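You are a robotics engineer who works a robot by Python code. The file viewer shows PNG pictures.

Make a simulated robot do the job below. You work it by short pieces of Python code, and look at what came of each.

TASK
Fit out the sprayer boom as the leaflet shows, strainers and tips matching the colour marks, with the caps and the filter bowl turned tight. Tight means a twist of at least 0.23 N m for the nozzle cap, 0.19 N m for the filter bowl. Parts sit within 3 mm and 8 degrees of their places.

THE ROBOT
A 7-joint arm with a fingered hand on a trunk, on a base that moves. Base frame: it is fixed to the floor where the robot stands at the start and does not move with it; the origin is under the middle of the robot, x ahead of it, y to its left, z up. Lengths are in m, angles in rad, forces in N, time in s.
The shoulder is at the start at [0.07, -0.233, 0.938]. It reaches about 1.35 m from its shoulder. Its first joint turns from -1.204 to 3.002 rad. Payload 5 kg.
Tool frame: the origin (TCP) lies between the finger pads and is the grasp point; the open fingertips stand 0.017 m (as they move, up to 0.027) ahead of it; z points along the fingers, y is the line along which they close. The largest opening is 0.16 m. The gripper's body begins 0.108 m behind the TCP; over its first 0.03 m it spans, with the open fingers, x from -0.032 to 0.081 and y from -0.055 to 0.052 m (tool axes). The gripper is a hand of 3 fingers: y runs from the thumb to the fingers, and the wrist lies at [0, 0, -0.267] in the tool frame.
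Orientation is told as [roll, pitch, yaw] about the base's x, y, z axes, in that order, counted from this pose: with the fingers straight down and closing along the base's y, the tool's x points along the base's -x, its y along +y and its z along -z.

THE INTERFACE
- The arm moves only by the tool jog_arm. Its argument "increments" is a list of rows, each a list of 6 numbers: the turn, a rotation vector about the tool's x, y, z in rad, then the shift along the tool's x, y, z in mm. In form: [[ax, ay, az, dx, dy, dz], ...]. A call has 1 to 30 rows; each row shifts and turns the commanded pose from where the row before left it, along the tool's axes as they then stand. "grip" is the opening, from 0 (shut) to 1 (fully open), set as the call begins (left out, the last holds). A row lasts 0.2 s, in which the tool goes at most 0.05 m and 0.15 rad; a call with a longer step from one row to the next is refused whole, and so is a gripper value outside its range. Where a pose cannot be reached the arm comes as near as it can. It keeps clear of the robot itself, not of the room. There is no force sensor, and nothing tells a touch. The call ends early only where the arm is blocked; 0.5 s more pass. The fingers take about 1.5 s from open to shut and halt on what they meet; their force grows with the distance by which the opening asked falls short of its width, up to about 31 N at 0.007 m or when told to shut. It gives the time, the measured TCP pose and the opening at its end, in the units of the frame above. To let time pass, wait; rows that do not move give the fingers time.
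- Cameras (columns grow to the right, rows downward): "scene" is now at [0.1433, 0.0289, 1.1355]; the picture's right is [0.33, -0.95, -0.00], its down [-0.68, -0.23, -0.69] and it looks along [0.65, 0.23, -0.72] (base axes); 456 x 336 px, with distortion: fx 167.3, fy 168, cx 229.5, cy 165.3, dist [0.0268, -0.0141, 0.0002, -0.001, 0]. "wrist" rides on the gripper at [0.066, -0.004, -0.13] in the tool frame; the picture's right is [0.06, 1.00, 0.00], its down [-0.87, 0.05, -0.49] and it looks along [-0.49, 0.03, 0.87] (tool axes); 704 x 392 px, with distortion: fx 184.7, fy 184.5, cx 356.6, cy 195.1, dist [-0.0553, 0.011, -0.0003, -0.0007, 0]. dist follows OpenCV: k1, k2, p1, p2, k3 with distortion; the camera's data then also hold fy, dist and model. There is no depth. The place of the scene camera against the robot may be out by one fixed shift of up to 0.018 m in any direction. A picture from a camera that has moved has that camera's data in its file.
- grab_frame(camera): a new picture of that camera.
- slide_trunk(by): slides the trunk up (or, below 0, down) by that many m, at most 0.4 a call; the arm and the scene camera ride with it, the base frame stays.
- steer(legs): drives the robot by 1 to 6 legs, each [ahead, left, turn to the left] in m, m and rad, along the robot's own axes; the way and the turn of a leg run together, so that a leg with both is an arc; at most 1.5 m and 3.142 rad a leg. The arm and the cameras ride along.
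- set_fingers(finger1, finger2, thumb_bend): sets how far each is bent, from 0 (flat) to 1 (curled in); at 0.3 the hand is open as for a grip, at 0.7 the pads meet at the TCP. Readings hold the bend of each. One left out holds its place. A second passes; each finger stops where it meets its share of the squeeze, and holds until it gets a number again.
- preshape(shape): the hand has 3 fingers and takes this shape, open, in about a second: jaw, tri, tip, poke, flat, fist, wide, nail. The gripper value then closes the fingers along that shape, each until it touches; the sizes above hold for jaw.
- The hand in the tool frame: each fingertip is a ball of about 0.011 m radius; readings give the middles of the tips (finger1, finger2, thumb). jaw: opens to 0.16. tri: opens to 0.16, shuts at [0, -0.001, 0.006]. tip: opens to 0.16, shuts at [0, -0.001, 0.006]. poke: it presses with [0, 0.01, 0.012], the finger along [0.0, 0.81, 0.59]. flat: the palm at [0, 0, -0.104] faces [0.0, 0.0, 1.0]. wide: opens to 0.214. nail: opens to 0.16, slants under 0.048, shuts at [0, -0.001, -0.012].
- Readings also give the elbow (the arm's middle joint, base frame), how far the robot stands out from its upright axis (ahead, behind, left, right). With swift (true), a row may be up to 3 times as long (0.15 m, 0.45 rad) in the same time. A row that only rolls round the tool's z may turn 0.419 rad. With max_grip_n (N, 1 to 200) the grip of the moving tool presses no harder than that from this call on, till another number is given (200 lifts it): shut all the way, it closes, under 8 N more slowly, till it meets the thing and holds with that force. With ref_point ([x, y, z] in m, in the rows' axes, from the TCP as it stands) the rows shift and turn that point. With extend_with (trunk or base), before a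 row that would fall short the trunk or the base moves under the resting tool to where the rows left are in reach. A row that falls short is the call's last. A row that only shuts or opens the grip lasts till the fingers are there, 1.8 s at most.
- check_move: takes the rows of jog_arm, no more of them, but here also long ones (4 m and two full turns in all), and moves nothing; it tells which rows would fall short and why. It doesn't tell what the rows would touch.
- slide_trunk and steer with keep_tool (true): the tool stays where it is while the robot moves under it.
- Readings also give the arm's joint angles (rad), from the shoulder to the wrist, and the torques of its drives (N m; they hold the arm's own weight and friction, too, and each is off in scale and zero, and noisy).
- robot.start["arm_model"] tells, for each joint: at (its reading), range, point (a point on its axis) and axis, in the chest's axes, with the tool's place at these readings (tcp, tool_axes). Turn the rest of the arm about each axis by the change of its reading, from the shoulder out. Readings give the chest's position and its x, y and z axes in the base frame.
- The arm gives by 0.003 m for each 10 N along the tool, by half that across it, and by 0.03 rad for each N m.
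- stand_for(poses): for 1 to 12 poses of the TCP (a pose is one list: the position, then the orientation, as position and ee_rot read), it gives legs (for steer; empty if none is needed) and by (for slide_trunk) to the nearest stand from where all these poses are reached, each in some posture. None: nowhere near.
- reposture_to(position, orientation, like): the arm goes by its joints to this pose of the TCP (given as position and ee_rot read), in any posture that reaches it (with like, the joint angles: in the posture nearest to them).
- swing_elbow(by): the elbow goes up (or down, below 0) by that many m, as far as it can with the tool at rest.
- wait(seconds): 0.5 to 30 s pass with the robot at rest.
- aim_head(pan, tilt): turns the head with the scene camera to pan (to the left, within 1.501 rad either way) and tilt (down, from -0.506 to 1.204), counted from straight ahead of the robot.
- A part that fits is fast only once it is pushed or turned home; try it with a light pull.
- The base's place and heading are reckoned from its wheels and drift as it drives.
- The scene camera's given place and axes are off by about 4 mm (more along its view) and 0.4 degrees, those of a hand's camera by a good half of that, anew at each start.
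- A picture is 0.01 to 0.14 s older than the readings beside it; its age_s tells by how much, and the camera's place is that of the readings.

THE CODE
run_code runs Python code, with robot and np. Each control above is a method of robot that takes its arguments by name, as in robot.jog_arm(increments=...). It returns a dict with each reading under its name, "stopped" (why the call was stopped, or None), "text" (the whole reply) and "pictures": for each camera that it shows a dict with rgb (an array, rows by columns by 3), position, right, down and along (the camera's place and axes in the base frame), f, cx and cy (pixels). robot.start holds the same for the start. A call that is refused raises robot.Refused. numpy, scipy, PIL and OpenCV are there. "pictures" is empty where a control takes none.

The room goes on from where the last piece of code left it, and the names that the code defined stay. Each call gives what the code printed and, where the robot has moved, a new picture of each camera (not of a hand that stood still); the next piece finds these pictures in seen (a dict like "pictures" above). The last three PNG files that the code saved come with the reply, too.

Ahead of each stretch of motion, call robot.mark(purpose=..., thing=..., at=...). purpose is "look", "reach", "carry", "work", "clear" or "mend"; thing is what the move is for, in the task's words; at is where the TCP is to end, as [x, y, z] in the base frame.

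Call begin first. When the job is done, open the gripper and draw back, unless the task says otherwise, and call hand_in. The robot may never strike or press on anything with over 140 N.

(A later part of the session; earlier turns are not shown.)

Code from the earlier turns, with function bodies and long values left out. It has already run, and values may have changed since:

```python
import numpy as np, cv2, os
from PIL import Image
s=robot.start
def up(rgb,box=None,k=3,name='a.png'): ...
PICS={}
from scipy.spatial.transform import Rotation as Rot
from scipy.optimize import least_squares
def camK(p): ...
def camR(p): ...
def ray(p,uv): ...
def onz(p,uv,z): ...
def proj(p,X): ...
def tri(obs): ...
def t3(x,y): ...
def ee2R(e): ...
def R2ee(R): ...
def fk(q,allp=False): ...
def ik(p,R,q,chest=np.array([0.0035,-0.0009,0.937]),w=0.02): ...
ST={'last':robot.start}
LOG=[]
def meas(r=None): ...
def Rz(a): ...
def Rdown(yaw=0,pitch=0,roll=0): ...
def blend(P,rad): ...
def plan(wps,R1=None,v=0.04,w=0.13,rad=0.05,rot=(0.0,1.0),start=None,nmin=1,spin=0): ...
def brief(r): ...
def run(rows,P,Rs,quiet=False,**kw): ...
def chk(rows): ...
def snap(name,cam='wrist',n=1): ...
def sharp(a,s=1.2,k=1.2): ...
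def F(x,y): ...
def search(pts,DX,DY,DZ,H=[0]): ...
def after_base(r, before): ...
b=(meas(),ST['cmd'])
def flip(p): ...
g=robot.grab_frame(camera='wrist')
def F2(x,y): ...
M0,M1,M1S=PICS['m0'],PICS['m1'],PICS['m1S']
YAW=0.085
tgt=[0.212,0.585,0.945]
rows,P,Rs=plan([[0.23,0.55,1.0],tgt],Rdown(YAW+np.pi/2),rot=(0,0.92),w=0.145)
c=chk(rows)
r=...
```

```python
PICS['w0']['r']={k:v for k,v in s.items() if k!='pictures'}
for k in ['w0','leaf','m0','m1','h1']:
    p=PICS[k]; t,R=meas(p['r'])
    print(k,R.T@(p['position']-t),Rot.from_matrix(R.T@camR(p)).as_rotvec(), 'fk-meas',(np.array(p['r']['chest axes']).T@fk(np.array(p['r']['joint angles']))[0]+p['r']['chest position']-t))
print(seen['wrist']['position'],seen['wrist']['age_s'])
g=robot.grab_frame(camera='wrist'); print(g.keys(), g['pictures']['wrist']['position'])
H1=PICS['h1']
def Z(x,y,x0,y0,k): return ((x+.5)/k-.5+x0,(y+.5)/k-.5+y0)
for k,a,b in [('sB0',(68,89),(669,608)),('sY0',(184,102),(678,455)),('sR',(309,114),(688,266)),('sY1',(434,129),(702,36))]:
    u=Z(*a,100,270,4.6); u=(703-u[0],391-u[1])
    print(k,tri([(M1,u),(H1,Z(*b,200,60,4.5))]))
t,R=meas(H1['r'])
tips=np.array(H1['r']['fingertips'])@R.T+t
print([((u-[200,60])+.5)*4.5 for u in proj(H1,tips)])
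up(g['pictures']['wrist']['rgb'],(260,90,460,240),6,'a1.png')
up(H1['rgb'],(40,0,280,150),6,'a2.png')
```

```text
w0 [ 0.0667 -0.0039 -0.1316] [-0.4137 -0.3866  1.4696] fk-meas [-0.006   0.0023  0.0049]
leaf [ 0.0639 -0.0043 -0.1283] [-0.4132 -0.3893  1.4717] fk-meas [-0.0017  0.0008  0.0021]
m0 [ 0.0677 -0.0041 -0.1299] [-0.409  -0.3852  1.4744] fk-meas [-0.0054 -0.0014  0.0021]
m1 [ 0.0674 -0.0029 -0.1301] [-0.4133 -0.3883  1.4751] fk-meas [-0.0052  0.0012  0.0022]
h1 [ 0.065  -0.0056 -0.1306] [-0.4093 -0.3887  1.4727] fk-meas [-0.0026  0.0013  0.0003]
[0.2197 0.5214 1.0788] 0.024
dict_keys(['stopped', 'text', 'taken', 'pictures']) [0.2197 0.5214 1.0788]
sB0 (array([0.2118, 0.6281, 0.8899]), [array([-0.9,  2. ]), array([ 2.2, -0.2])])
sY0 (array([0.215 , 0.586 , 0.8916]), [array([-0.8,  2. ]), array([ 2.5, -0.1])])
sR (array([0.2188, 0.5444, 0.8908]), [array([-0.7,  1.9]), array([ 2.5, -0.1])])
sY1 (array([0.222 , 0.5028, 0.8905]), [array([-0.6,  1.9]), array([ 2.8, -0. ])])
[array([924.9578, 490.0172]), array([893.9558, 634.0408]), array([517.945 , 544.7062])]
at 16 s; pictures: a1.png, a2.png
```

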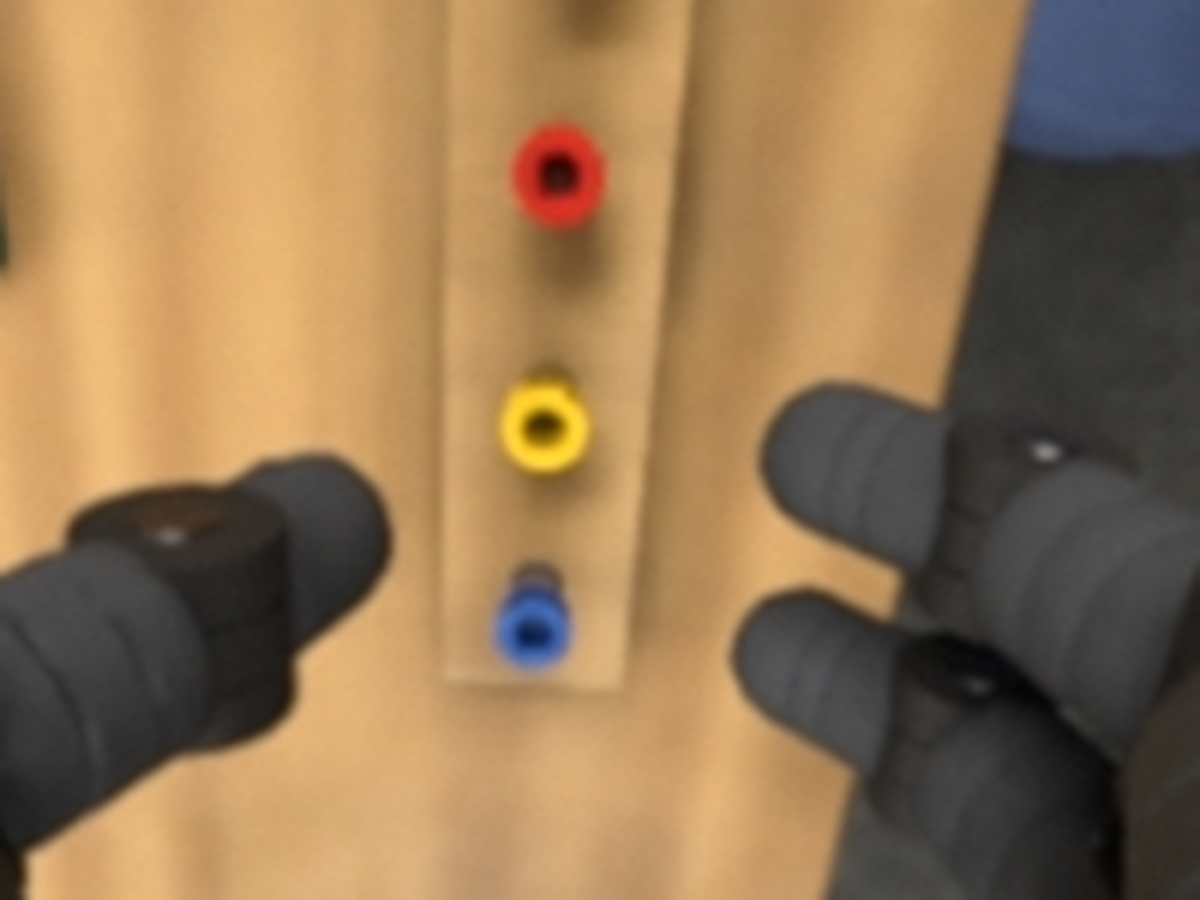

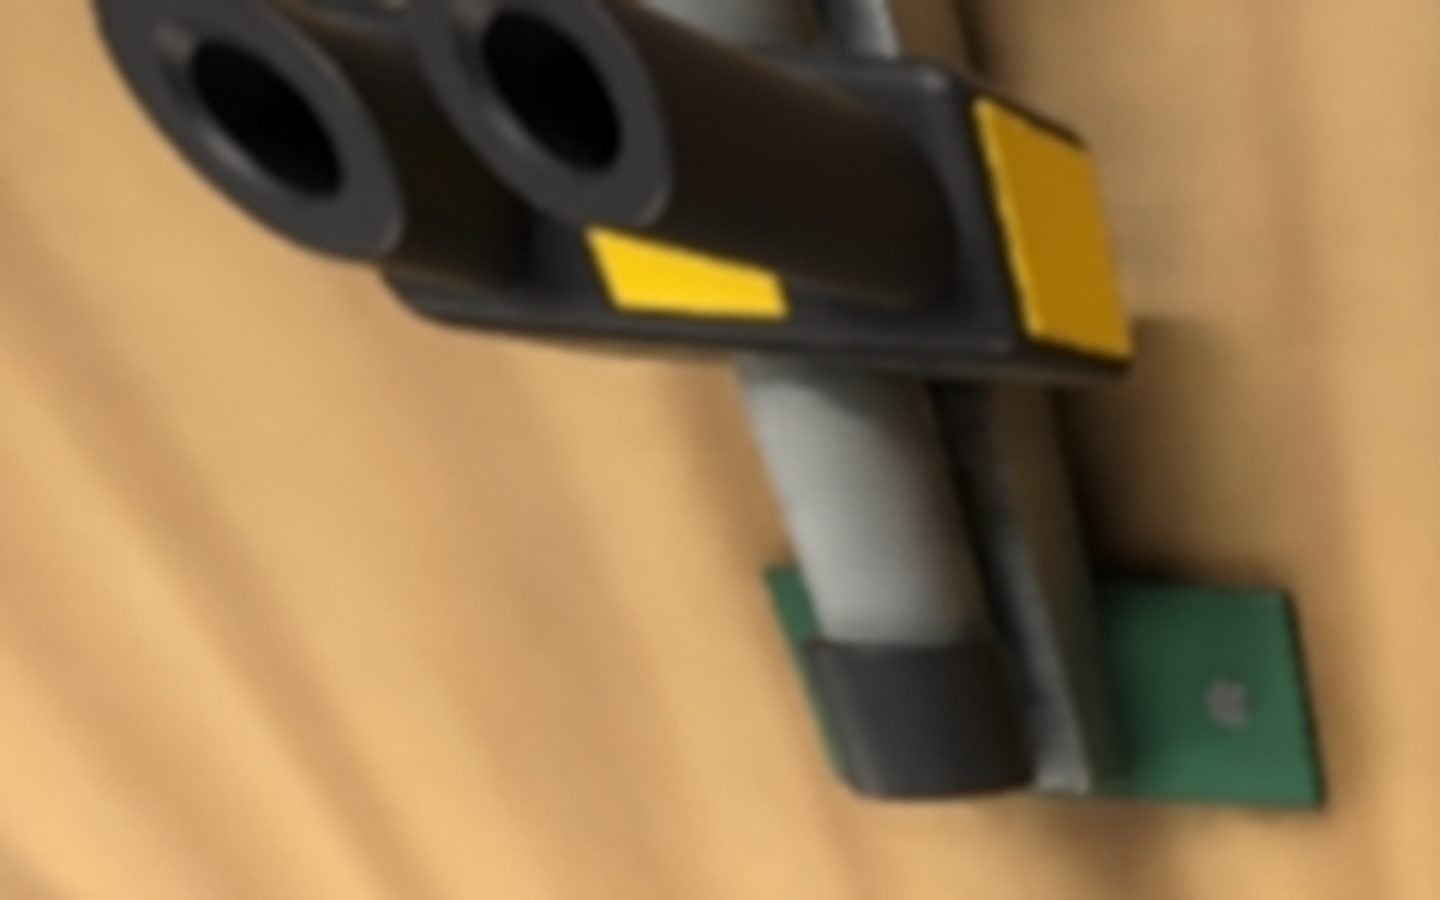

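```python
Ms=[];Mt=[]
for k in ['w0','leaf','m0','m1','h1']:
    p=PICS[k]; t,R=meas(p['r']); Ms.append(R.T@camR(p)); Mt.append(R.T@(p['position']-t))
MR=Rot.from_matrix(Ms).mean().as_matrix(); MT=np.array([0.066,-0.004,-0.130]); print(MR.T,np.mean(Mt,0))
def toolpose(p):
    R=camR(p)@MR.T; return np.array(p['position'])-R@MT,R
cm={'w0':(np.array([0.8017,-0.0188,1.1298]),ee2R([0.001,0.003,-0.002])),'leaf':(np.array([0.578,-0.11,0.995]),Rdown(0.098,-0.44)),'m0':(np.array([0.5,0.02,1.04]),Rdown(0.09)),'m1':(np.array([0.3217,0.2995,1.0405]),Rdown(0.081)),'h1':(np.array([0.212,0.585,0.945]),Rdown(YAW+np.pi/2))}
for k in cm:
    p=PICS[k]; t,R=toolpose(p); tm,Rm=meas(p['r']); r_=p['r']
    CA=np.array(r_['chest axes']).T; tf,Rf=fk(np.array(r_['joint angles'])); tf=CA@tf+r_['chest position']; Rf=CA@Rf
    d=lambda a,A:(np.round((a-cm[k][0])*1000,1),np.round(Rot.from_matrix(A@cm[k][1].T).as_rotvec()*1000,1))
    print(k,'cam',*d(t,R),'| read',*d(tm,Rm),'| fk',*d(tf,Rf),r_['chest position'],r_['chest axes'][2],r_['robot x, y, heading'])
```

```text
[[ 0.0618  0.9981  0.0004]
 [-0.869   0.0541 -0.4919]
 [-0.491   0.0301  0.8706]] [ 0.0661 -0.0042 -0.1301]
w0 cam [-0.8  0.5  1.6] [ 0.1 -0.8  3.4] | read [-0.2  0.1 -0.1] [-1.  0.  0.] | fk [-6.2  2.4  4.8] [-2.7 -6.   0.9] [0.0035, -0.0009, 0.937] [0.0042, -0.0015, 1.0] [0.0003, 0.0001, 0.001]
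leaf cam [1.1 1.7 0. ] [ 3.3 -1.8  4.2] | read [-1.7  1.7  0.5] [3.6 0.4 3.7] | fk [-3.4  2.5  2.6] [ 2.9 -3.8  3. ] [0.0032, -0.003, 0.9372] [0.0027, -0.0035, 1.0] [0.0003, 0.0001, 0.001]
m0 cam [-2.9  1.7  1.1] [ 1.2 -1.5  3.8] | read [-0.8  2.1  1.4] [ 1.5 -4.9  5. ] | fk [-6.2  0.7  3.5] [-0.4 -5.9  3. ] [0.0026, -0.0035, 0.9371] [0.003, -0.0026, 1.0] [0.0003, 0.0001, 0.001]
m1 cam [-3.1  2.2  2.1] [ 5.6 -3.8  4.6] | read [-1.8  1.2  1.9] [ 4.2 -2.7  7. ] | fk [-7.   2.4  4.1] [ 2.  -6.7  5.6] [-0.1764, 0.2811, 0.9371] [0.0029, -0.0025, 1.0] [-0.178, 0.2836, -0.008]
h1 cam [-1.6  2.3  4. ] [ 3.7 -4.9  4.8] | read [-3.4  1.2  3.4] [ 4.2 -2.6  5.2] | fk [-6.   2.5  3.7] [ 1.8 -8.1  5.2] [-0.1759, 0.2835, 0.9364] [0.0027, -0.0006, 1.0] [-0.178, 0.2836, -0.008]
at 16 s; pictures: none, as the robot has not moved
```

```python
from scipy.ndimage import map_coordinates, gaussian_filter
def lin(rgb): return (rgb.astype(float)/255)**2.2
def sample(img,uv):
    uv=np.asarray(uv)
    if img.ndim==2: return map_coordinates(img,[uv[...,1],uv[...,0]],order=3,mode='nearest',prefilter=True)
    return np.stack([map_coordinates(img[...,c],[uv[...,1],uv[...,0]],order=3,mode='nearest') for c in range(img.shape[2])],-1)
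def edges(img,U,N,rng=2.5,sign=0):
    ts=np.arange(-rng,rng+.01,0.1); pr=sample(img,U[:,None,:]+ts[None,:,None]*N[:,None,:])
    g=np.gradient(pr,axis=1)*10
    if g.ndim==3: g=np.linalg.norm(g,axis=2)
    elif sign==0: g=np.abs(g)
    else: g=g*sign
    i=g.argmax(1); ok=(i>0)&(i<len(ts)-1)
    return U+ts[i][:,None]*N,g.max(1)*ok
def toolcam(p,dm=np.zeros(6)):
    q=dict(p); R=Rot.from_rotvec(dm[3:]).as_matrix()@MR
    q['position']=MT+dm[:3]; q['right'],q['down'],q['along']=R.T; return q
def sphere_pts(p,c,r,ang):
    d=c-p['position']; D=np.linalg.norm(d); d=d/D
    e1=np.array(p['right'])-d*(d@p['right']); e1/=np.linalg.norm(e1); e2=np.cross(d,e1)
    cc=p['position']+d*(D-r*r/D); rr=r*np.sqrt(1-(r/D)**2)
    return proj(p,cc+rr*(np.cos(ang)[:,None]*e1+np.sin(ang)[:,None]*e2))
def show(p,box,k,curves=(),pts=(),name='a1.png',gam=1.0,sh=False):
    a=p['rgb'] if isinstance(p,dict) else p
    if sh: a=sharp(a)
    if gam!=1: a=(255*(a/255.)**gam).astype(np.uint8)
    x0,y0,x1,y1=[int(v) for v in box]
    im=np.array(Image.fromarray(a).crop((x0,y0,x1,y1)).resize((int((x1-x0)*k),int((y1-y0)*k)),Image.BICUBIC))
    T=lambda u:np.round(((np.atleast_2d(u)-[x0,y0]+.5)*k-.5)*16).astype(np.int32)
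    cols=[(0,255,0),(255,0,255),(0,255,255),(255,255,255),(255,80,0)]
    for i,c in enumerate(curves): cv2.polylines(im,[T(c)],False,cols[i%5],1,cv2.LINE_AA,4)
    for i,c in enumerate(pts):
        for u in T(c): cv2.circle(im,tuple(int(v) for v in u),28,cols[(i+1)%5],-1,cv2.LINE_AA,4)
    if name: Image.fromarray(im).save(name)
    return im
def tipedges(p,tips,angs,dm):
    tc=toolcam(p,dm); g=p['rgb'].astype(float).mean(2); out=[]
    for c,(a0,a1) in zip(tips,angs):
        a=np.radians(np.linspace(a0,a1,30)); U=sphere_pts(tc,np.array(c),0.0105,a); cu=proj(tc,c)[0]
        N=U-cu; N/=np.linalg.norm(N,axis=1)[:,None]
        E,w=edges(g,U,N,3.5,1); out.append((np.array(c),E[w>4]))
    return out
tipsH=[[0.015,0.035,0.006],[-0.015,0.035,0.006],[0,-0.036,0.005]]
tipsO=[[0.015,0.091,0.006],[-0.015,0.091,0.006],[0,-0.092,0.005]]
def rays(p,E): return np.array([ray(p,u)[1] for u in E])
dm=np.array([0,0.001,0,0,0,0.])
for it in range(2):
    D=tipedges(H1,tipsH,[(120,280),(120,280),(-90,50)],dm)+tipedges(PICS['m0'],tipsO,[(150,300),(160,250),(-90,20)],dm)
    tc0=toolcam(H1); Dn=[(c,rays(tc0,E)) for c,E in D]
    def f(x):
        Rr=Rot.from_rotvec(x[3:6]).as_matrix(); o=MT+x[:3]; out=[]
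        for c,d in Dn:
            d=d@Rr.T; out.append((np.linalg.norm(np.cross(c-o,d),axis=1)-x[6])*1000/0.3/3)
        return np.r_[np.concatenate(out),x[:3]/0.0025,x[3:6]/0.004]
    sol=least_squares(f,np.r_[dm,0.0105],loss='soft_l1',x_scale=0.001); dm=sol.x[:6]; print(sol.x*1000,np.std(sol.fun[:-6]))
tc=toolcam(H1,dm); A=np.linspace(0,2*np.pi,60)
show(H1,(280,135,440,225),9,[sphere_pts(tc,np.array(c),sol.x[6],A) for c in tipsH],[E for c,E in D[:3]],gam=0.7)
show(PICS['m0'],(210,140,500,240),5,[sphere_pts(tc,np.array(c),sol.x[6],A) for c in tipsO],[E for c,E in D[3:]],name='a2.png',gam=0.7)
```

```text
[-1.1329  0.6046 -2.5419 -2.6654  0.7711 -3.653  10.7548] 0.3686152803430781
[-1.4204  0.4219 -2.2164 -3.04    0.8048 -5.7857 10.8547] 0.3450737428829667
at 16 s; pictures: a1.png, a2.png
```

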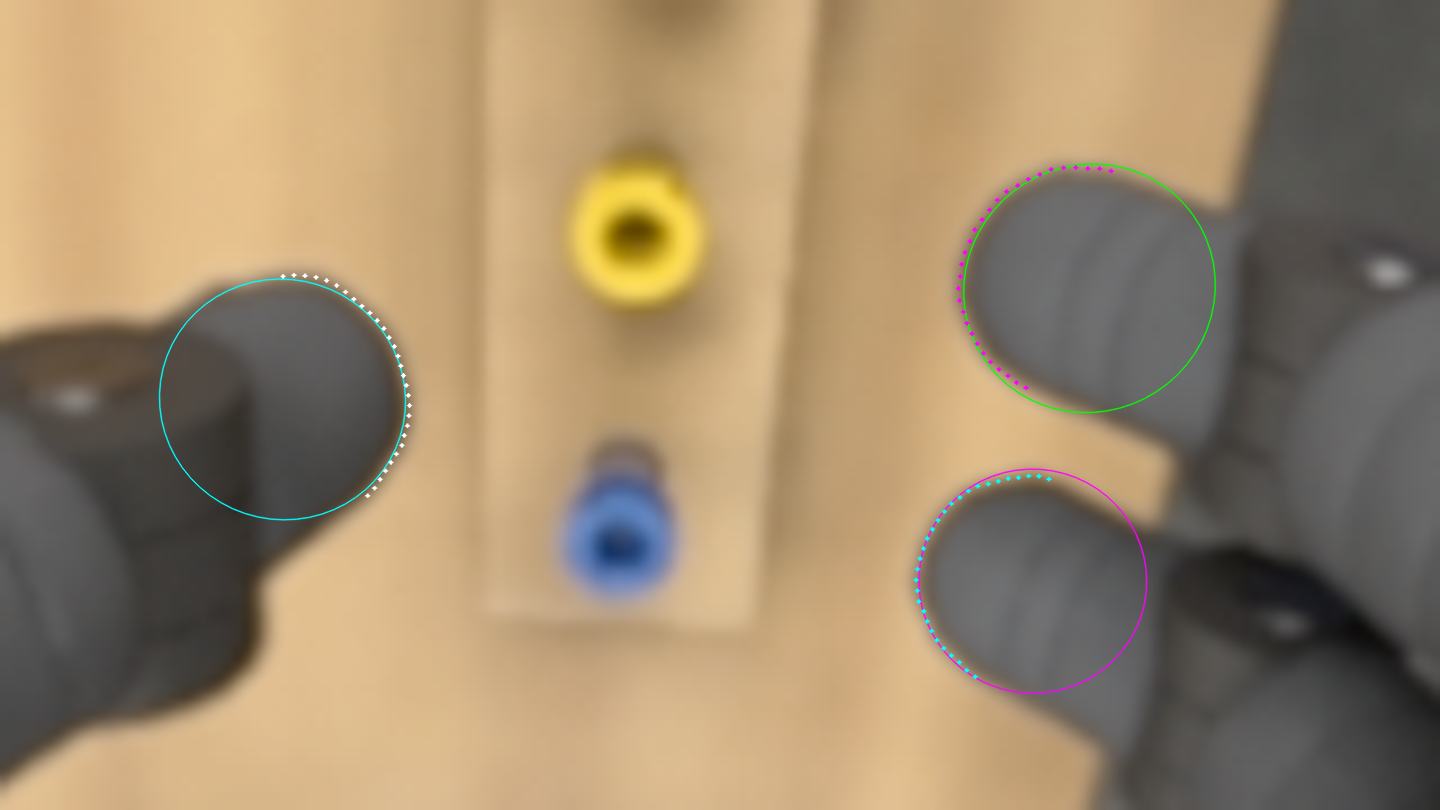

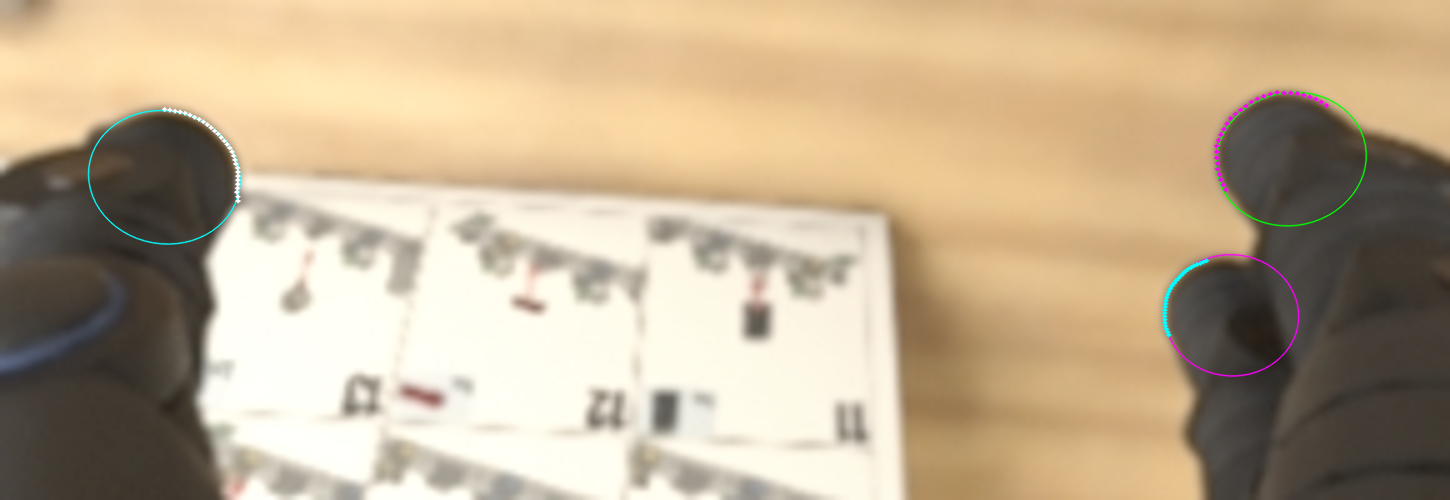

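```python
DM=dm.copy(); TIPD=Dn
def prior_pose(p):
    t1,R1=toolpose(p); t2,R2=meas(p['r'])
    return (t1+t2)/2,Rot.from_matrix([R1,R2]).mean().as_matrix()
def camfrom(p,t,R,dm=None):
    dm=DM if dm is None else dm
    q=dict(p); Rc=R@Rot.from_rotvec(dm[3:]).as_matrix()@MR
    q['position']=t+R@(MT+dm[:3]); q['right'],q['down'],q['along']=Rc.T; q['t']=t; q['R']=R; return q
POSE={}
def C(name):
    p=PICS[name]; t,R=POSE.get(name) or prior_pose(p); return camfrom(p,t,R)
def circ(c,r,a=None,ax=None):
    a=np.linspace(0,2*np.pi,73) if a is None else a
    e1,e2=np.array([1.,0,0]),np.array([0,1.,0])
    if ax is not None:
        e1=e1-ax*(ax@e1); e1/=np.linalg.norm(e1); e2=np.cross(ax,e1)
    return np.array(c)+r*(np.cos(a)[:,None]*e1+np.sin(a)[:,None]*e2)
def fitcirc(p,c,r,arc=None,sign=0,rng=2.0,freer=True,img=None,thr=0.3,its=3):
    # horizontal circle at height c[2]; arc in degrees about the direction away from the camera
    c=np.array(c,float); img=p['rgb'].astype(float) if img is None else img
    u0=proj(p,c)[0]; x0,y0=max(int(u0[0])-70,0),max(int(u0[1])-70,0); sub=img[y0:y0+140,x0:x0+140]
    if sign!=0 and sub.ndim==3: sub=sub.mean(2)
    d=c-p['position']; a0=np.arctan2(d[1],d[0])
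    arcs=[(-180,175)] if arc is None else (arc if isinstance(arc,list) else [arc])
    a=a0+np.radians(np.concatenate([np.arange(x,y+1,5) for x,y in arcs]))
    for it in range(its):
        U=proj(p,circ(c,r,a)); T=proj(p,circ(c,r,a+0.01))-U; N=np.stack([T[:,1],-T[:,0]],1); N/=np.linalg.norm(N,axis=1)[:,None]
        N*=np.sign(((U-proj(p,c))*N).sum(1))[:,None]
        E,w=edges(sub,U-[x0,y0],N,rng if it==0 else min(rng,1.5),sign); E=E+[x0,y0]; ok=w>thr*np.percentile(w,80)
        X=np.array([onz(p,u,c[2]) for u in E[ok]])[:,:2]
        f=lambda x:(np.linalg.norm(X-x[:2],axis=1)-(x[2] if freer else r))*1000
        so=least_squares(f,[c[0],c[1],r],loss='soft_l1',f_scale=0.2,x_scale=0.001); c[:2]=so.x[:2]
        if freer: r=so.x[2]
    return dict(c=c,r=r,uv=proj(p,c)[0],E=E[ok],rms=float(np.sqrt(np.mean(so.fun**2))),n=int(ok.sum()))
h=C('h1'); m=C('m1'); cur=[];pts_=[];cur2=[];pts2=[]
OBS={}
for k,a,b in [('sB0',(68,89),(669,608)),('sY0',(184,102),(678,455)),('sR',(309,114),(688,266)),('sY1',(434,129),(702,36))]:
    u=Z(*a,100,270,4.6); u=(703-u[0],391-u[1]); 
    f1=fitcirc(h,onz(h,Z(*b,200,60,4.5),0.891),0.0078,arc=(-120,120)); f2=fitcirc(m,onz(m,u,0.891),0.0078,arc=(-110,110),freer=False)
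    print(k,f1['c'],f1['r'],f1['rms'],f2['c'],f2['rms'],tri([(h,f1['uv']),(m,f2['uv'])]))
    OBS[('h1',k)]=f1['uv']; OBS[('m1',k)]=f2['uv']
    cur+=[proj(h,circ(f1['c'],f1['r']))]; pts_+=[f1['E']]
    cur2+=[proj(m,circ(f2['c'],f2['r'])),proj(m,circ(f2['c']-[0,0,0.008],f2['r'])),proj(m,circ(f2['c']-[0,0,0.026],0.0045))]
show(h,(310,50,400,210),6,cur,pts_); show(m,(490,80,610,120),12,cur2,name='a2.png'); show(m,(490,80,610,120),12,name='a3.png',sh=True)
```

```text
sB0 [0.2113 0.6304 0.891 ] 0.007426138620814907 0.22118165040452387 [0.2081 0.6268 0.891 ] 0.8926973647463575 (array([0.2093, 0.6322, 0.8869]), [array([ 1.6, -0.1]), array([-0.6,  1.4])])
sY0 [0.215  0.5886 0.891 ] 0.007546152072852654 0.09982613157055868 [0.2121 0.5897 0.891 ] 0.21302632276217395 (array([0.2138, 0.5875, 0.8934]), [array([ 1.3, -0.1]), array([-0.4,  1. ])])
sR [0.2187 0.5461 0.891 ] 0.007341914785922223 0.10489551975783239 [0.2152 0.5463 0.891 ] 0.36400770551924044 (array([0.217 , 0.5456, 0.8922]), [array([ 1.8, -0. ]), array([-0.5,  1.3])])
sY1 [0.2226 0.5034 0.891 ] 0.007435479210084659 0.07806970118354566 [0.2195 0.5048 0.891 ] 0.31198748592193476 (array([0.2212, 0.5034, 0.8932]), [array([ 1.6, -0. ]), array([-0.4,  1.1])])
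at 16 s; pictures: a1.png, a2.png, a3.png
```

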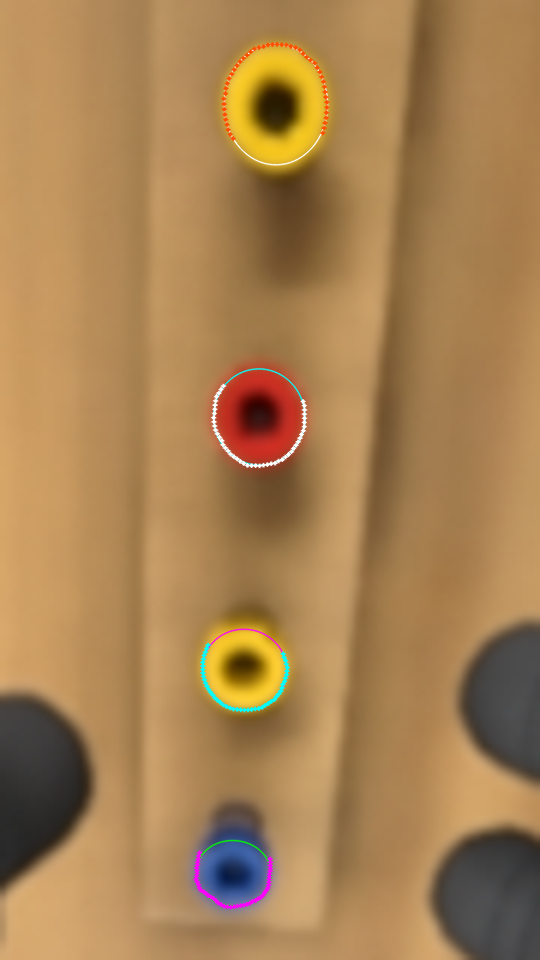

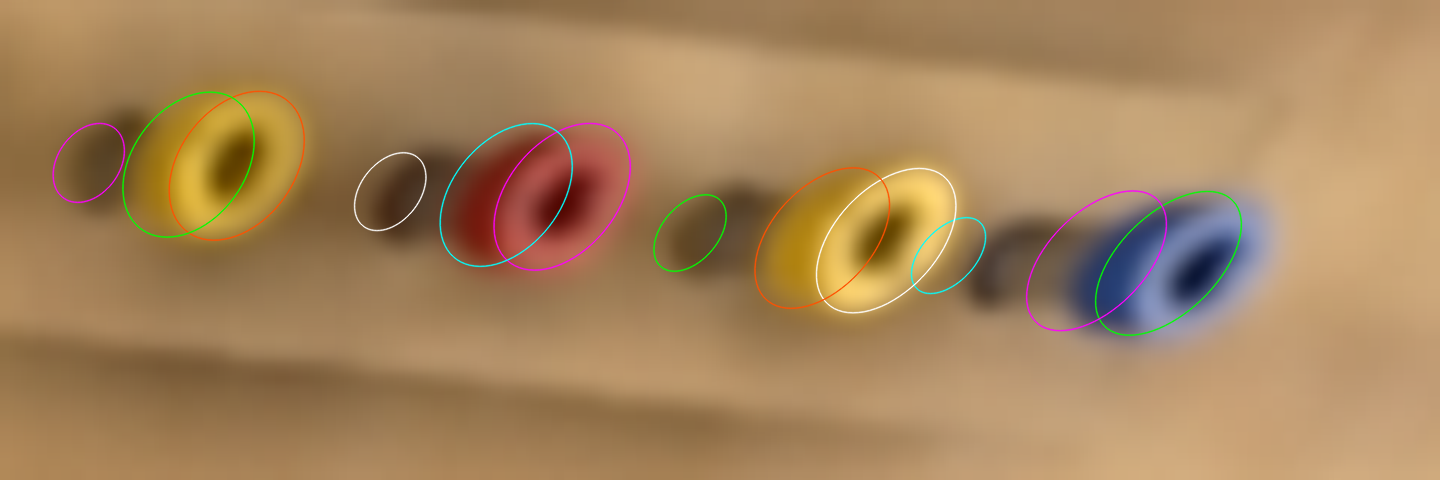

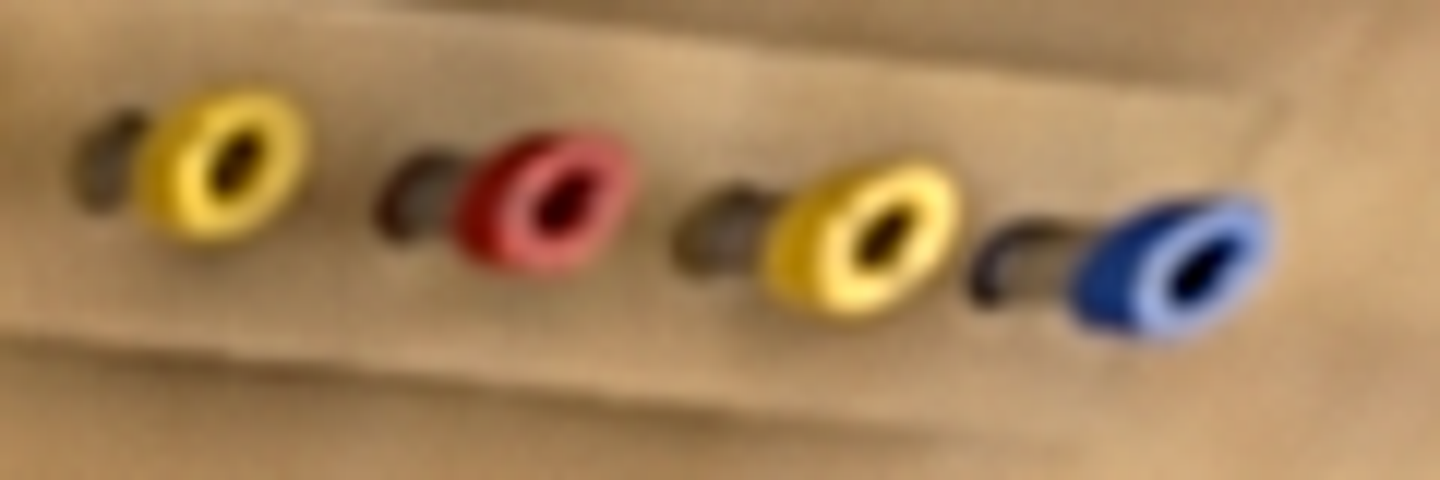

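```python
def sync(name): 
    c=C(name); ST['cmd']=(c['t'].copy(),c['R'].copy()); return c
def go(wps,R1=None,mark=None,check=True,**kw):
    pk={k:kw.pop(k) for k in list(kw) if k in('v','w','rad','rot','nmin','spin')}
    rows,P,Rs=plan(wps,R1,**pk)
    if check:
        c=robot.check_move(increments=rows[:30])
        if 'every row is in reach' not in c['text']:
            print('NOT MOVED:',c['text']); raise RuntimeError('reach')
    if mark: robot.mark(purpose=mark[0],thing=mark[1],at=[float(x) for x in wps[-1]])
    return run(rows,P,Rs,**kw)
def look(name,n=4):
    p=snap(name,n=n); c=C(name); pc,Rc=ST['cmd']
    print(name,'est',c['t'],np.round(R2ee(c['R']),4),'est-cmd',np.round((c['t']-pc)*1000,1),'tips',ST['last'].get('fingertips'))
    return c
def tipcurves(c,r=None):
    r=r or c['r']; A=np.linspace(0,2*np.pi,60)
    return [sphere_pts(c,c['t']+c['R']@np.array(x),0.011,A) for x in r['fingertips']]
R90=Rdown(YAW+np.pi/2)
h=sync('h1')
X=np.array([0.2150,0.5888,0.892])
tgt=X+[0,0,-0.004]-R90@np.array([0,0.0033,0.0056])
r=go([tgt+[0,0,0.025],tgt],R90,mark=('reach','yellow strainer'),grip=0.16,v=0.02)
h=look('g1')
f=fitcirc(h,X,0.0075,arc=(-110,110)); print(f['c'],f['r'],f['rms'],'tool',h['R'].T@(f['c']-h['t']))
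show(h,(290,130,430,230),9,tipcurves(h)+[proj(h,circ(X,0.0075))],[f['E']])
```

```text
t 16.9 pos [0.216  0.5895 0.8928] rot [-0.001, -0.002, 1.661] w 0.0254 | meas-cmd mm [-2.3  0.4 -0.8] mrad [ 2. -1.  5.] stopped None
   q [2.611, -0.133, -1.765, 1.932, -0.763, 0.806, 0.649] tau [23.24, 23.69, 6.82, -12.26, -0.13, -0.23, -0.4]
g1 est [0.2162 0.5898 0.8928] [-0.0007 -0.0024  1.6609] est-cmd [-2.1  0.7 -0.8] tips [[0.0146, 0.0227, 0.0063], [-0.0155, 0.0227, 0.0056], [0.0001, -0.0248, 0.0054]]
[0.2143 0.5892 0.892 ] 0.007440506082258312 0.10249534259743567 tool [0.0004 0.0019 0.0008]
at 17 s; pictures: scene, wrist, a1.png
```

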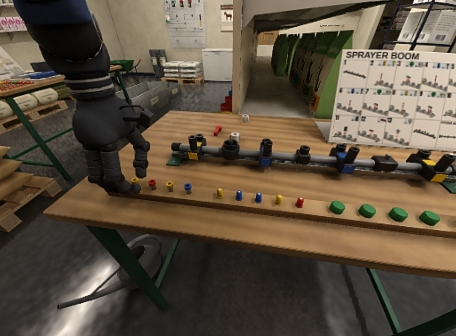

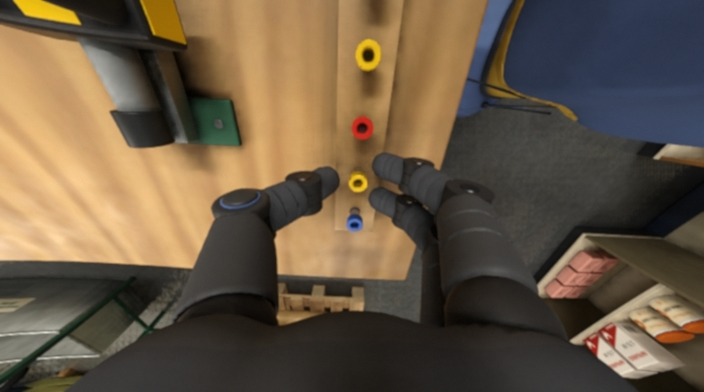

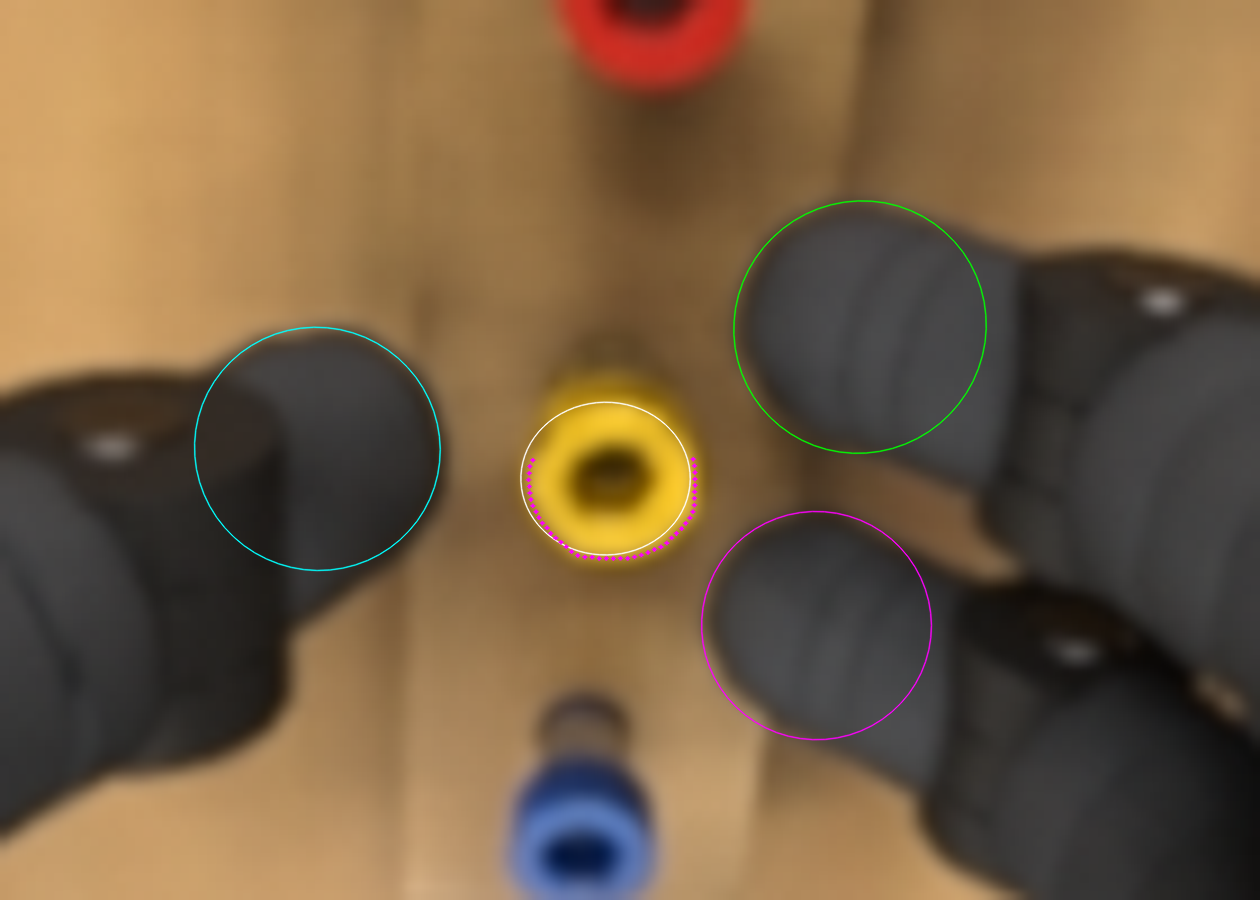

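```python
def grip(g,force=None,n=1):
    kw={} if force is None else {'max_grip_n':force}
    r=robot.jog_arm(increments=[[0,0,0,0,0,0]]*n,grip=g,**kw); ST['last']=r; LOG.append({k:v for k,v in r.items() if k!='pictures'}); brief(r); print('   tips',r['fingertips'],r['bend']); return r
r=grip(0,8)
h=look('g1c')
f=fitcirc(h,X,0.0075,arc=(-110,110)); print(f['c'],f['r'],f['rms'],'tool',h['R'].T@(f['c']-h['t']))
show(h,(290,130,430,230),9,tipcurves(h),[f['E']])
```

```text
t 18.4 pos [0.2162 0.5896 0.8929] rot [-0.001, -0.002, 1.659] w 0.0023 | meas-cmd mm [-2.1  0.5 -0.7] mrad [ 2. -1.  3.] stopped None
   q [2.611, -0.133, -1.765, 1.932, -0.763, 0.806, 0.649] tau [23.27, 23.23, 7.15, -12.04, -0.14, -0.2, -0.47]
   tips [[0.015, 0.0117, 0.0063], [-0.0157, 0.0102, 0.0056], [-0.0005, -0.0118, 0.0038]] [0.69, 0.7, 0.69]
g1c est [0.2163 0.5899 0.8929] [-0.0007 -0.0024  1.6598] est-cmd [-2.   0.8 -0.7] tips [[0.015, 0.0117, 0.0063], [-0.0157, 0.0102, 0.0056], [-0.0005, -0.0118, 0.0038]]
[0.2129 0.5914 0.892 ] 0.005509355436566668 0.4256591999743107 tool [-0.0017  0.0033  0.0009]
at 18 s; pictures: scene, wrist, a1.png
```

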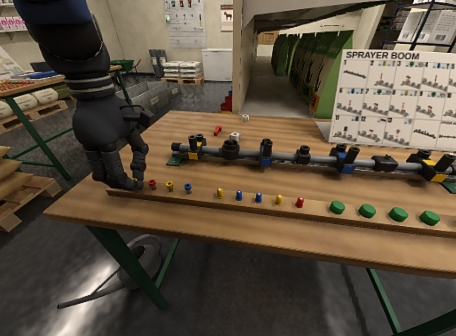

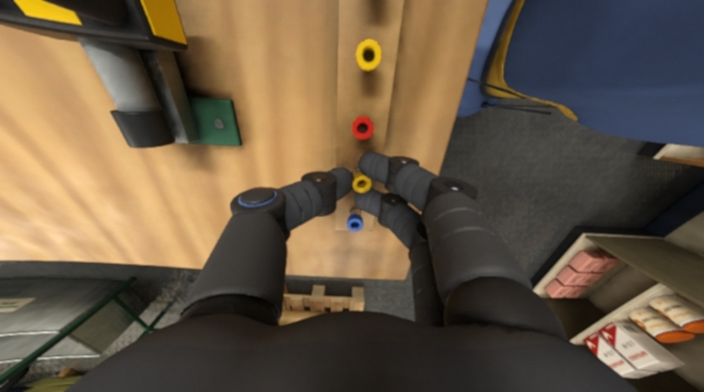

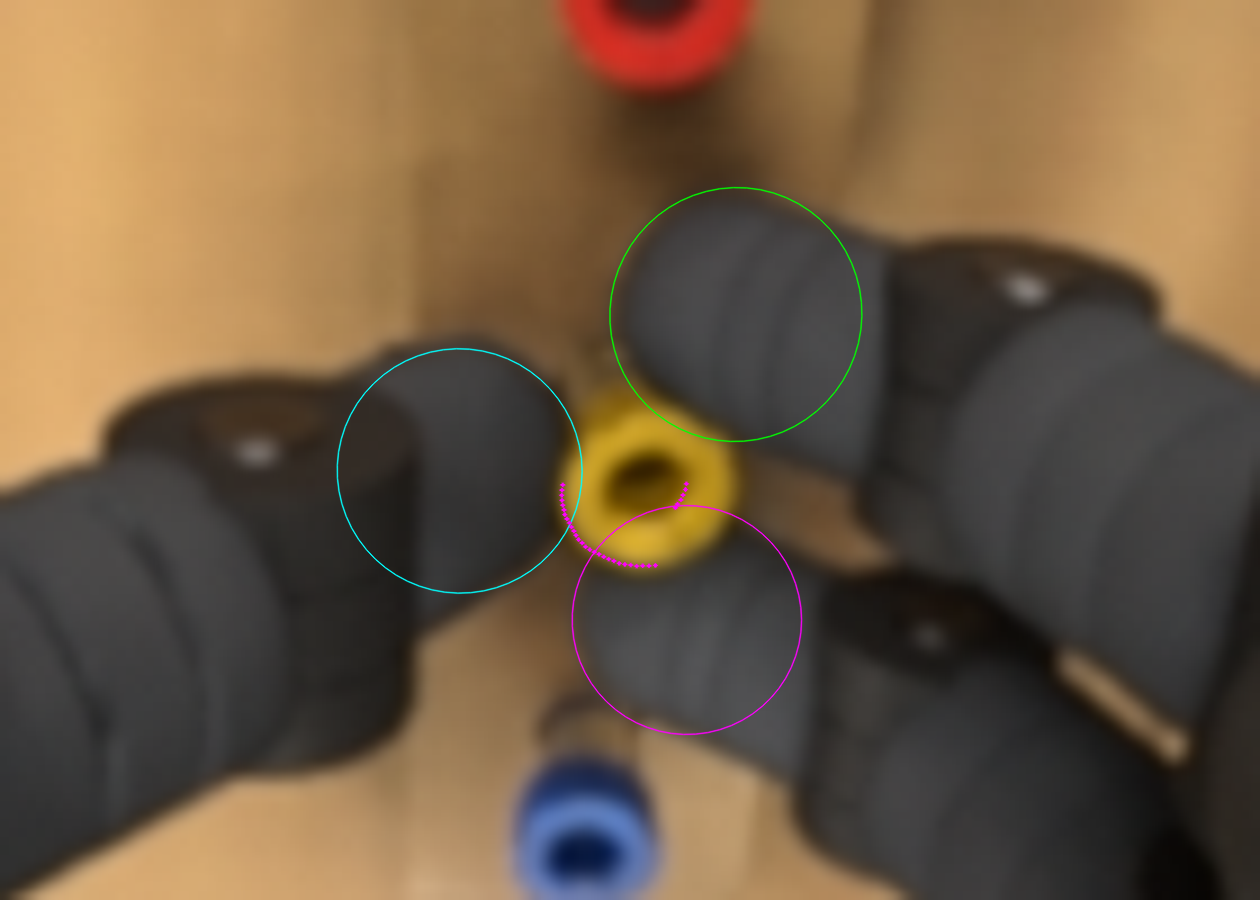

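```python
tc=toolcam(PICS['g1c'],DM)
def ontool(uv,axis,val,tc=None):
    tc=tc or toolcam(PICS['g1c'],DM); o,d=ray(tc,uv); return o+d*(val-o[axis])/d[axis]
f=fitcirc(h,onz(h,Z(650,485,290,130,9),0.892),0.0075,arc=(-100,110),rng=1.5); print(f['c'],f['r'],f['rms'],'tool',h['R'].T@(f['c']-h['t']),ontool(f['uv'],0,-0.0003))
a=show(h,(340,155,385,205),14,[proj(h,circ(f['c'],f['r']))],[f['E']],name=None,gam=0.6)
b=show(PICS['g1'],(340,155,385,205),14,name=None,gam=0.6); 
p=snap('g1c2',n=10); c_=show(p,(340,155,385,205),14,name=None,gam=0.5,sh=True)
Image.fromarray(np.hstack([b,a,c_])).save('a1.png')
p=snap('g1cS','scene',n=8); show(p,(90,150,200,210),12,name='a2.png',gam=0.7,sh=True)
```

```text
[0.2114 0.5894 0.892 ] 0.007649187684941408 0.09489795490463253 tool [0.0001 0.005  0.0009] [-0.0003  0.005   0.0017]
at 18 s; pictures: a1.png, a2.png
```

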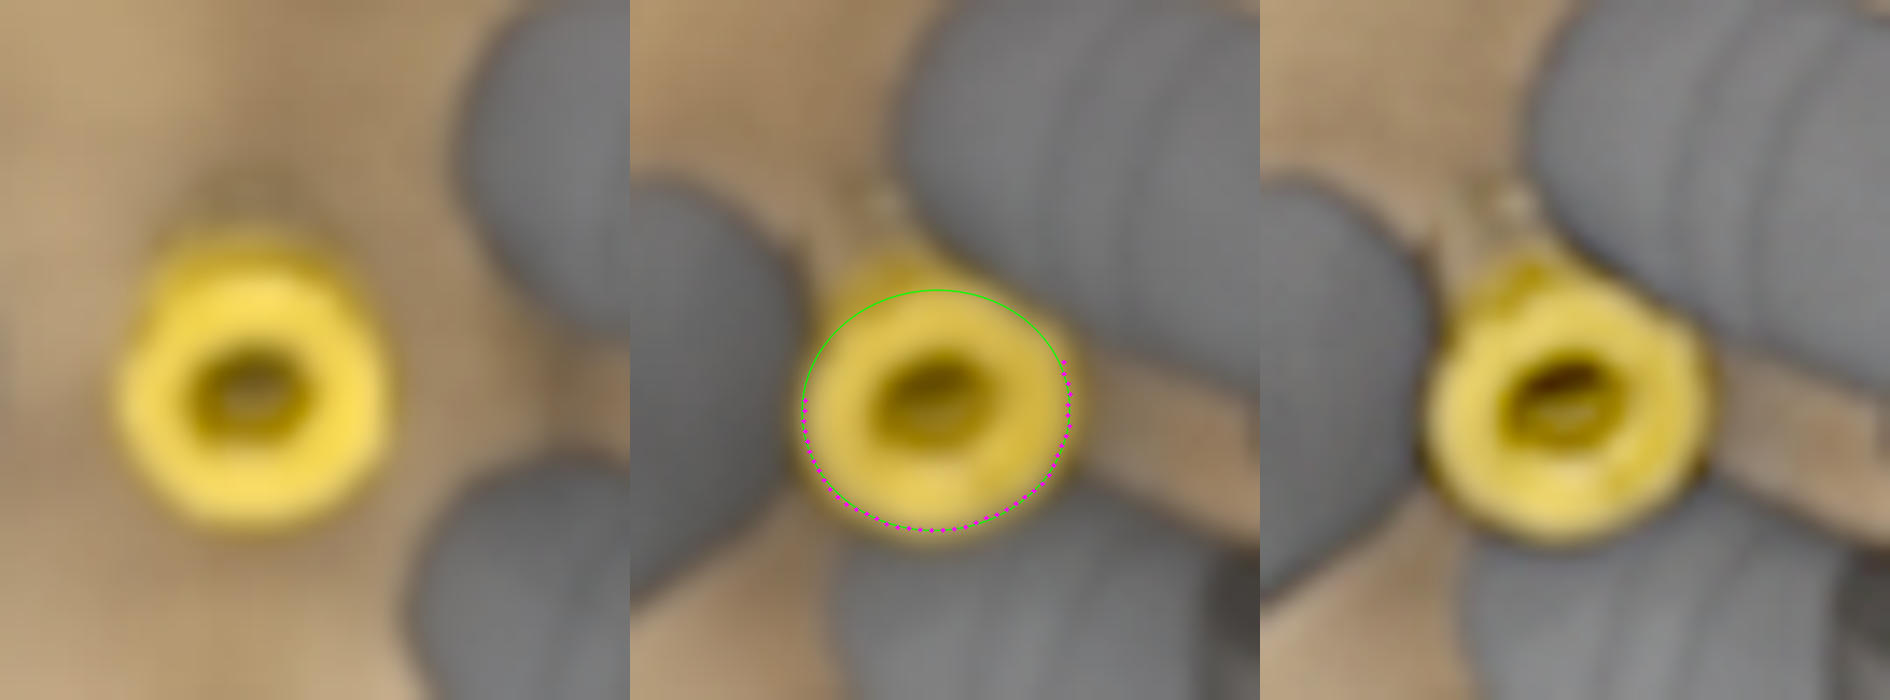

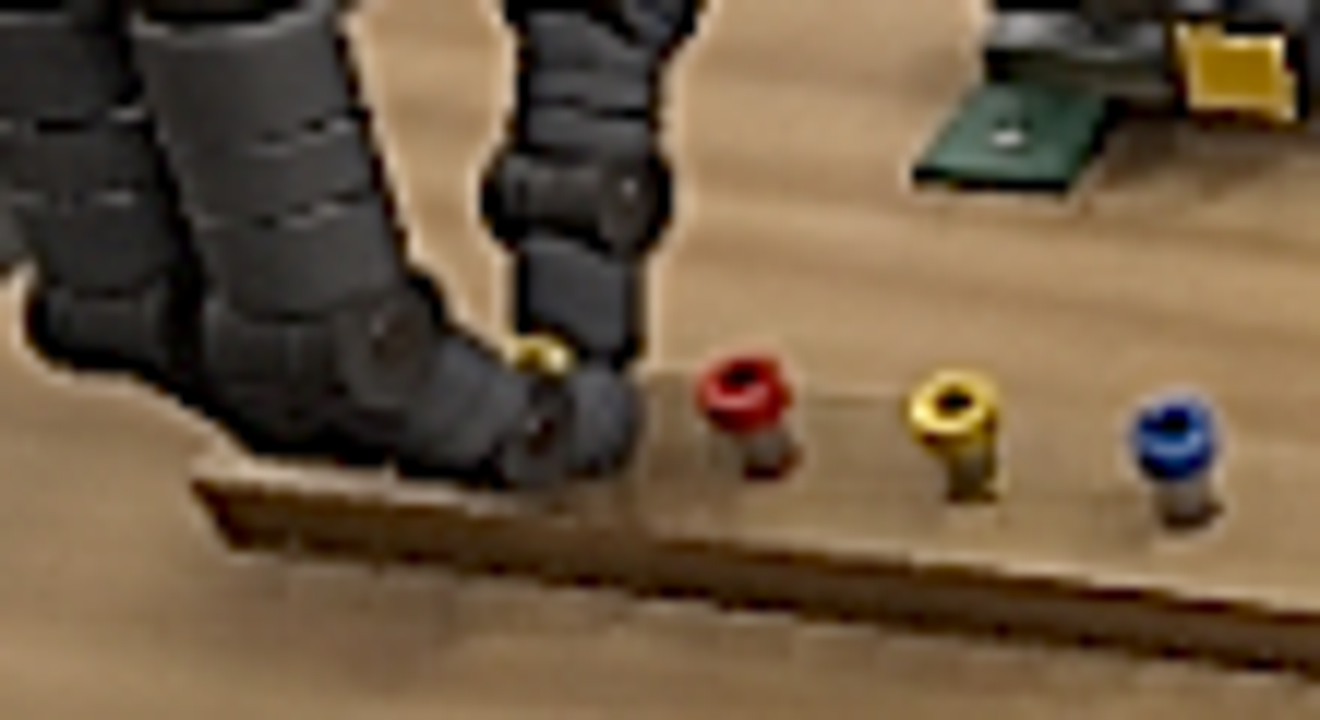

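```python
h=sync('g1c')
tgt=h['t']+h['R']@np.array([0.0003,-0.0031,-0.0005])
r=go([tgt],mark=('mend','yellow strainer'),grip=0.09,nmin=3)
h=look('g2')
f=fitcirc(h,X,0.0075,arc=(-110,110)); print(f['c'],f['r'],f['rms'],'tool',h['R'].T@(f['c']-h['t']))
show(h,(290,130,430,230),9,tipcurves(h),[f['E']],gam=0.7)
```

```text
t 20.5 pos [0.2202 0.5895 0.8921] rot [-0.002, -0.001, 1.663] w 0.0138 | meas-cmd mm [ 0.8 -0.4 -1.3] mrad [-1. -1.  3.] stopped None
   q [2.609, -0.133, -1.77, 1.929, -0.764, 0.808, 0.642] tau [23.2, 23.62, 6.84, -12.26, -0.18, -0.21, -0.45]
g2 est [0.2198 0.5897 0.8919] [-0.0019 -0.0015  1.6618] est-cmd [ 0.3 -0.2 -1.5] tips [[0.0146, 0.0177, 0.0061], [-0.0151, 0.0181, 0.0065], [-0.0003, -0.019, 0.005]]
[0.2149 0.5894 0.892 ] 0.0075995323538066845 0.07868556659952712 tool [-0.0002  0.0049 -0.0001]
at 21 s; pictures: scene, wrist, a1.png
```

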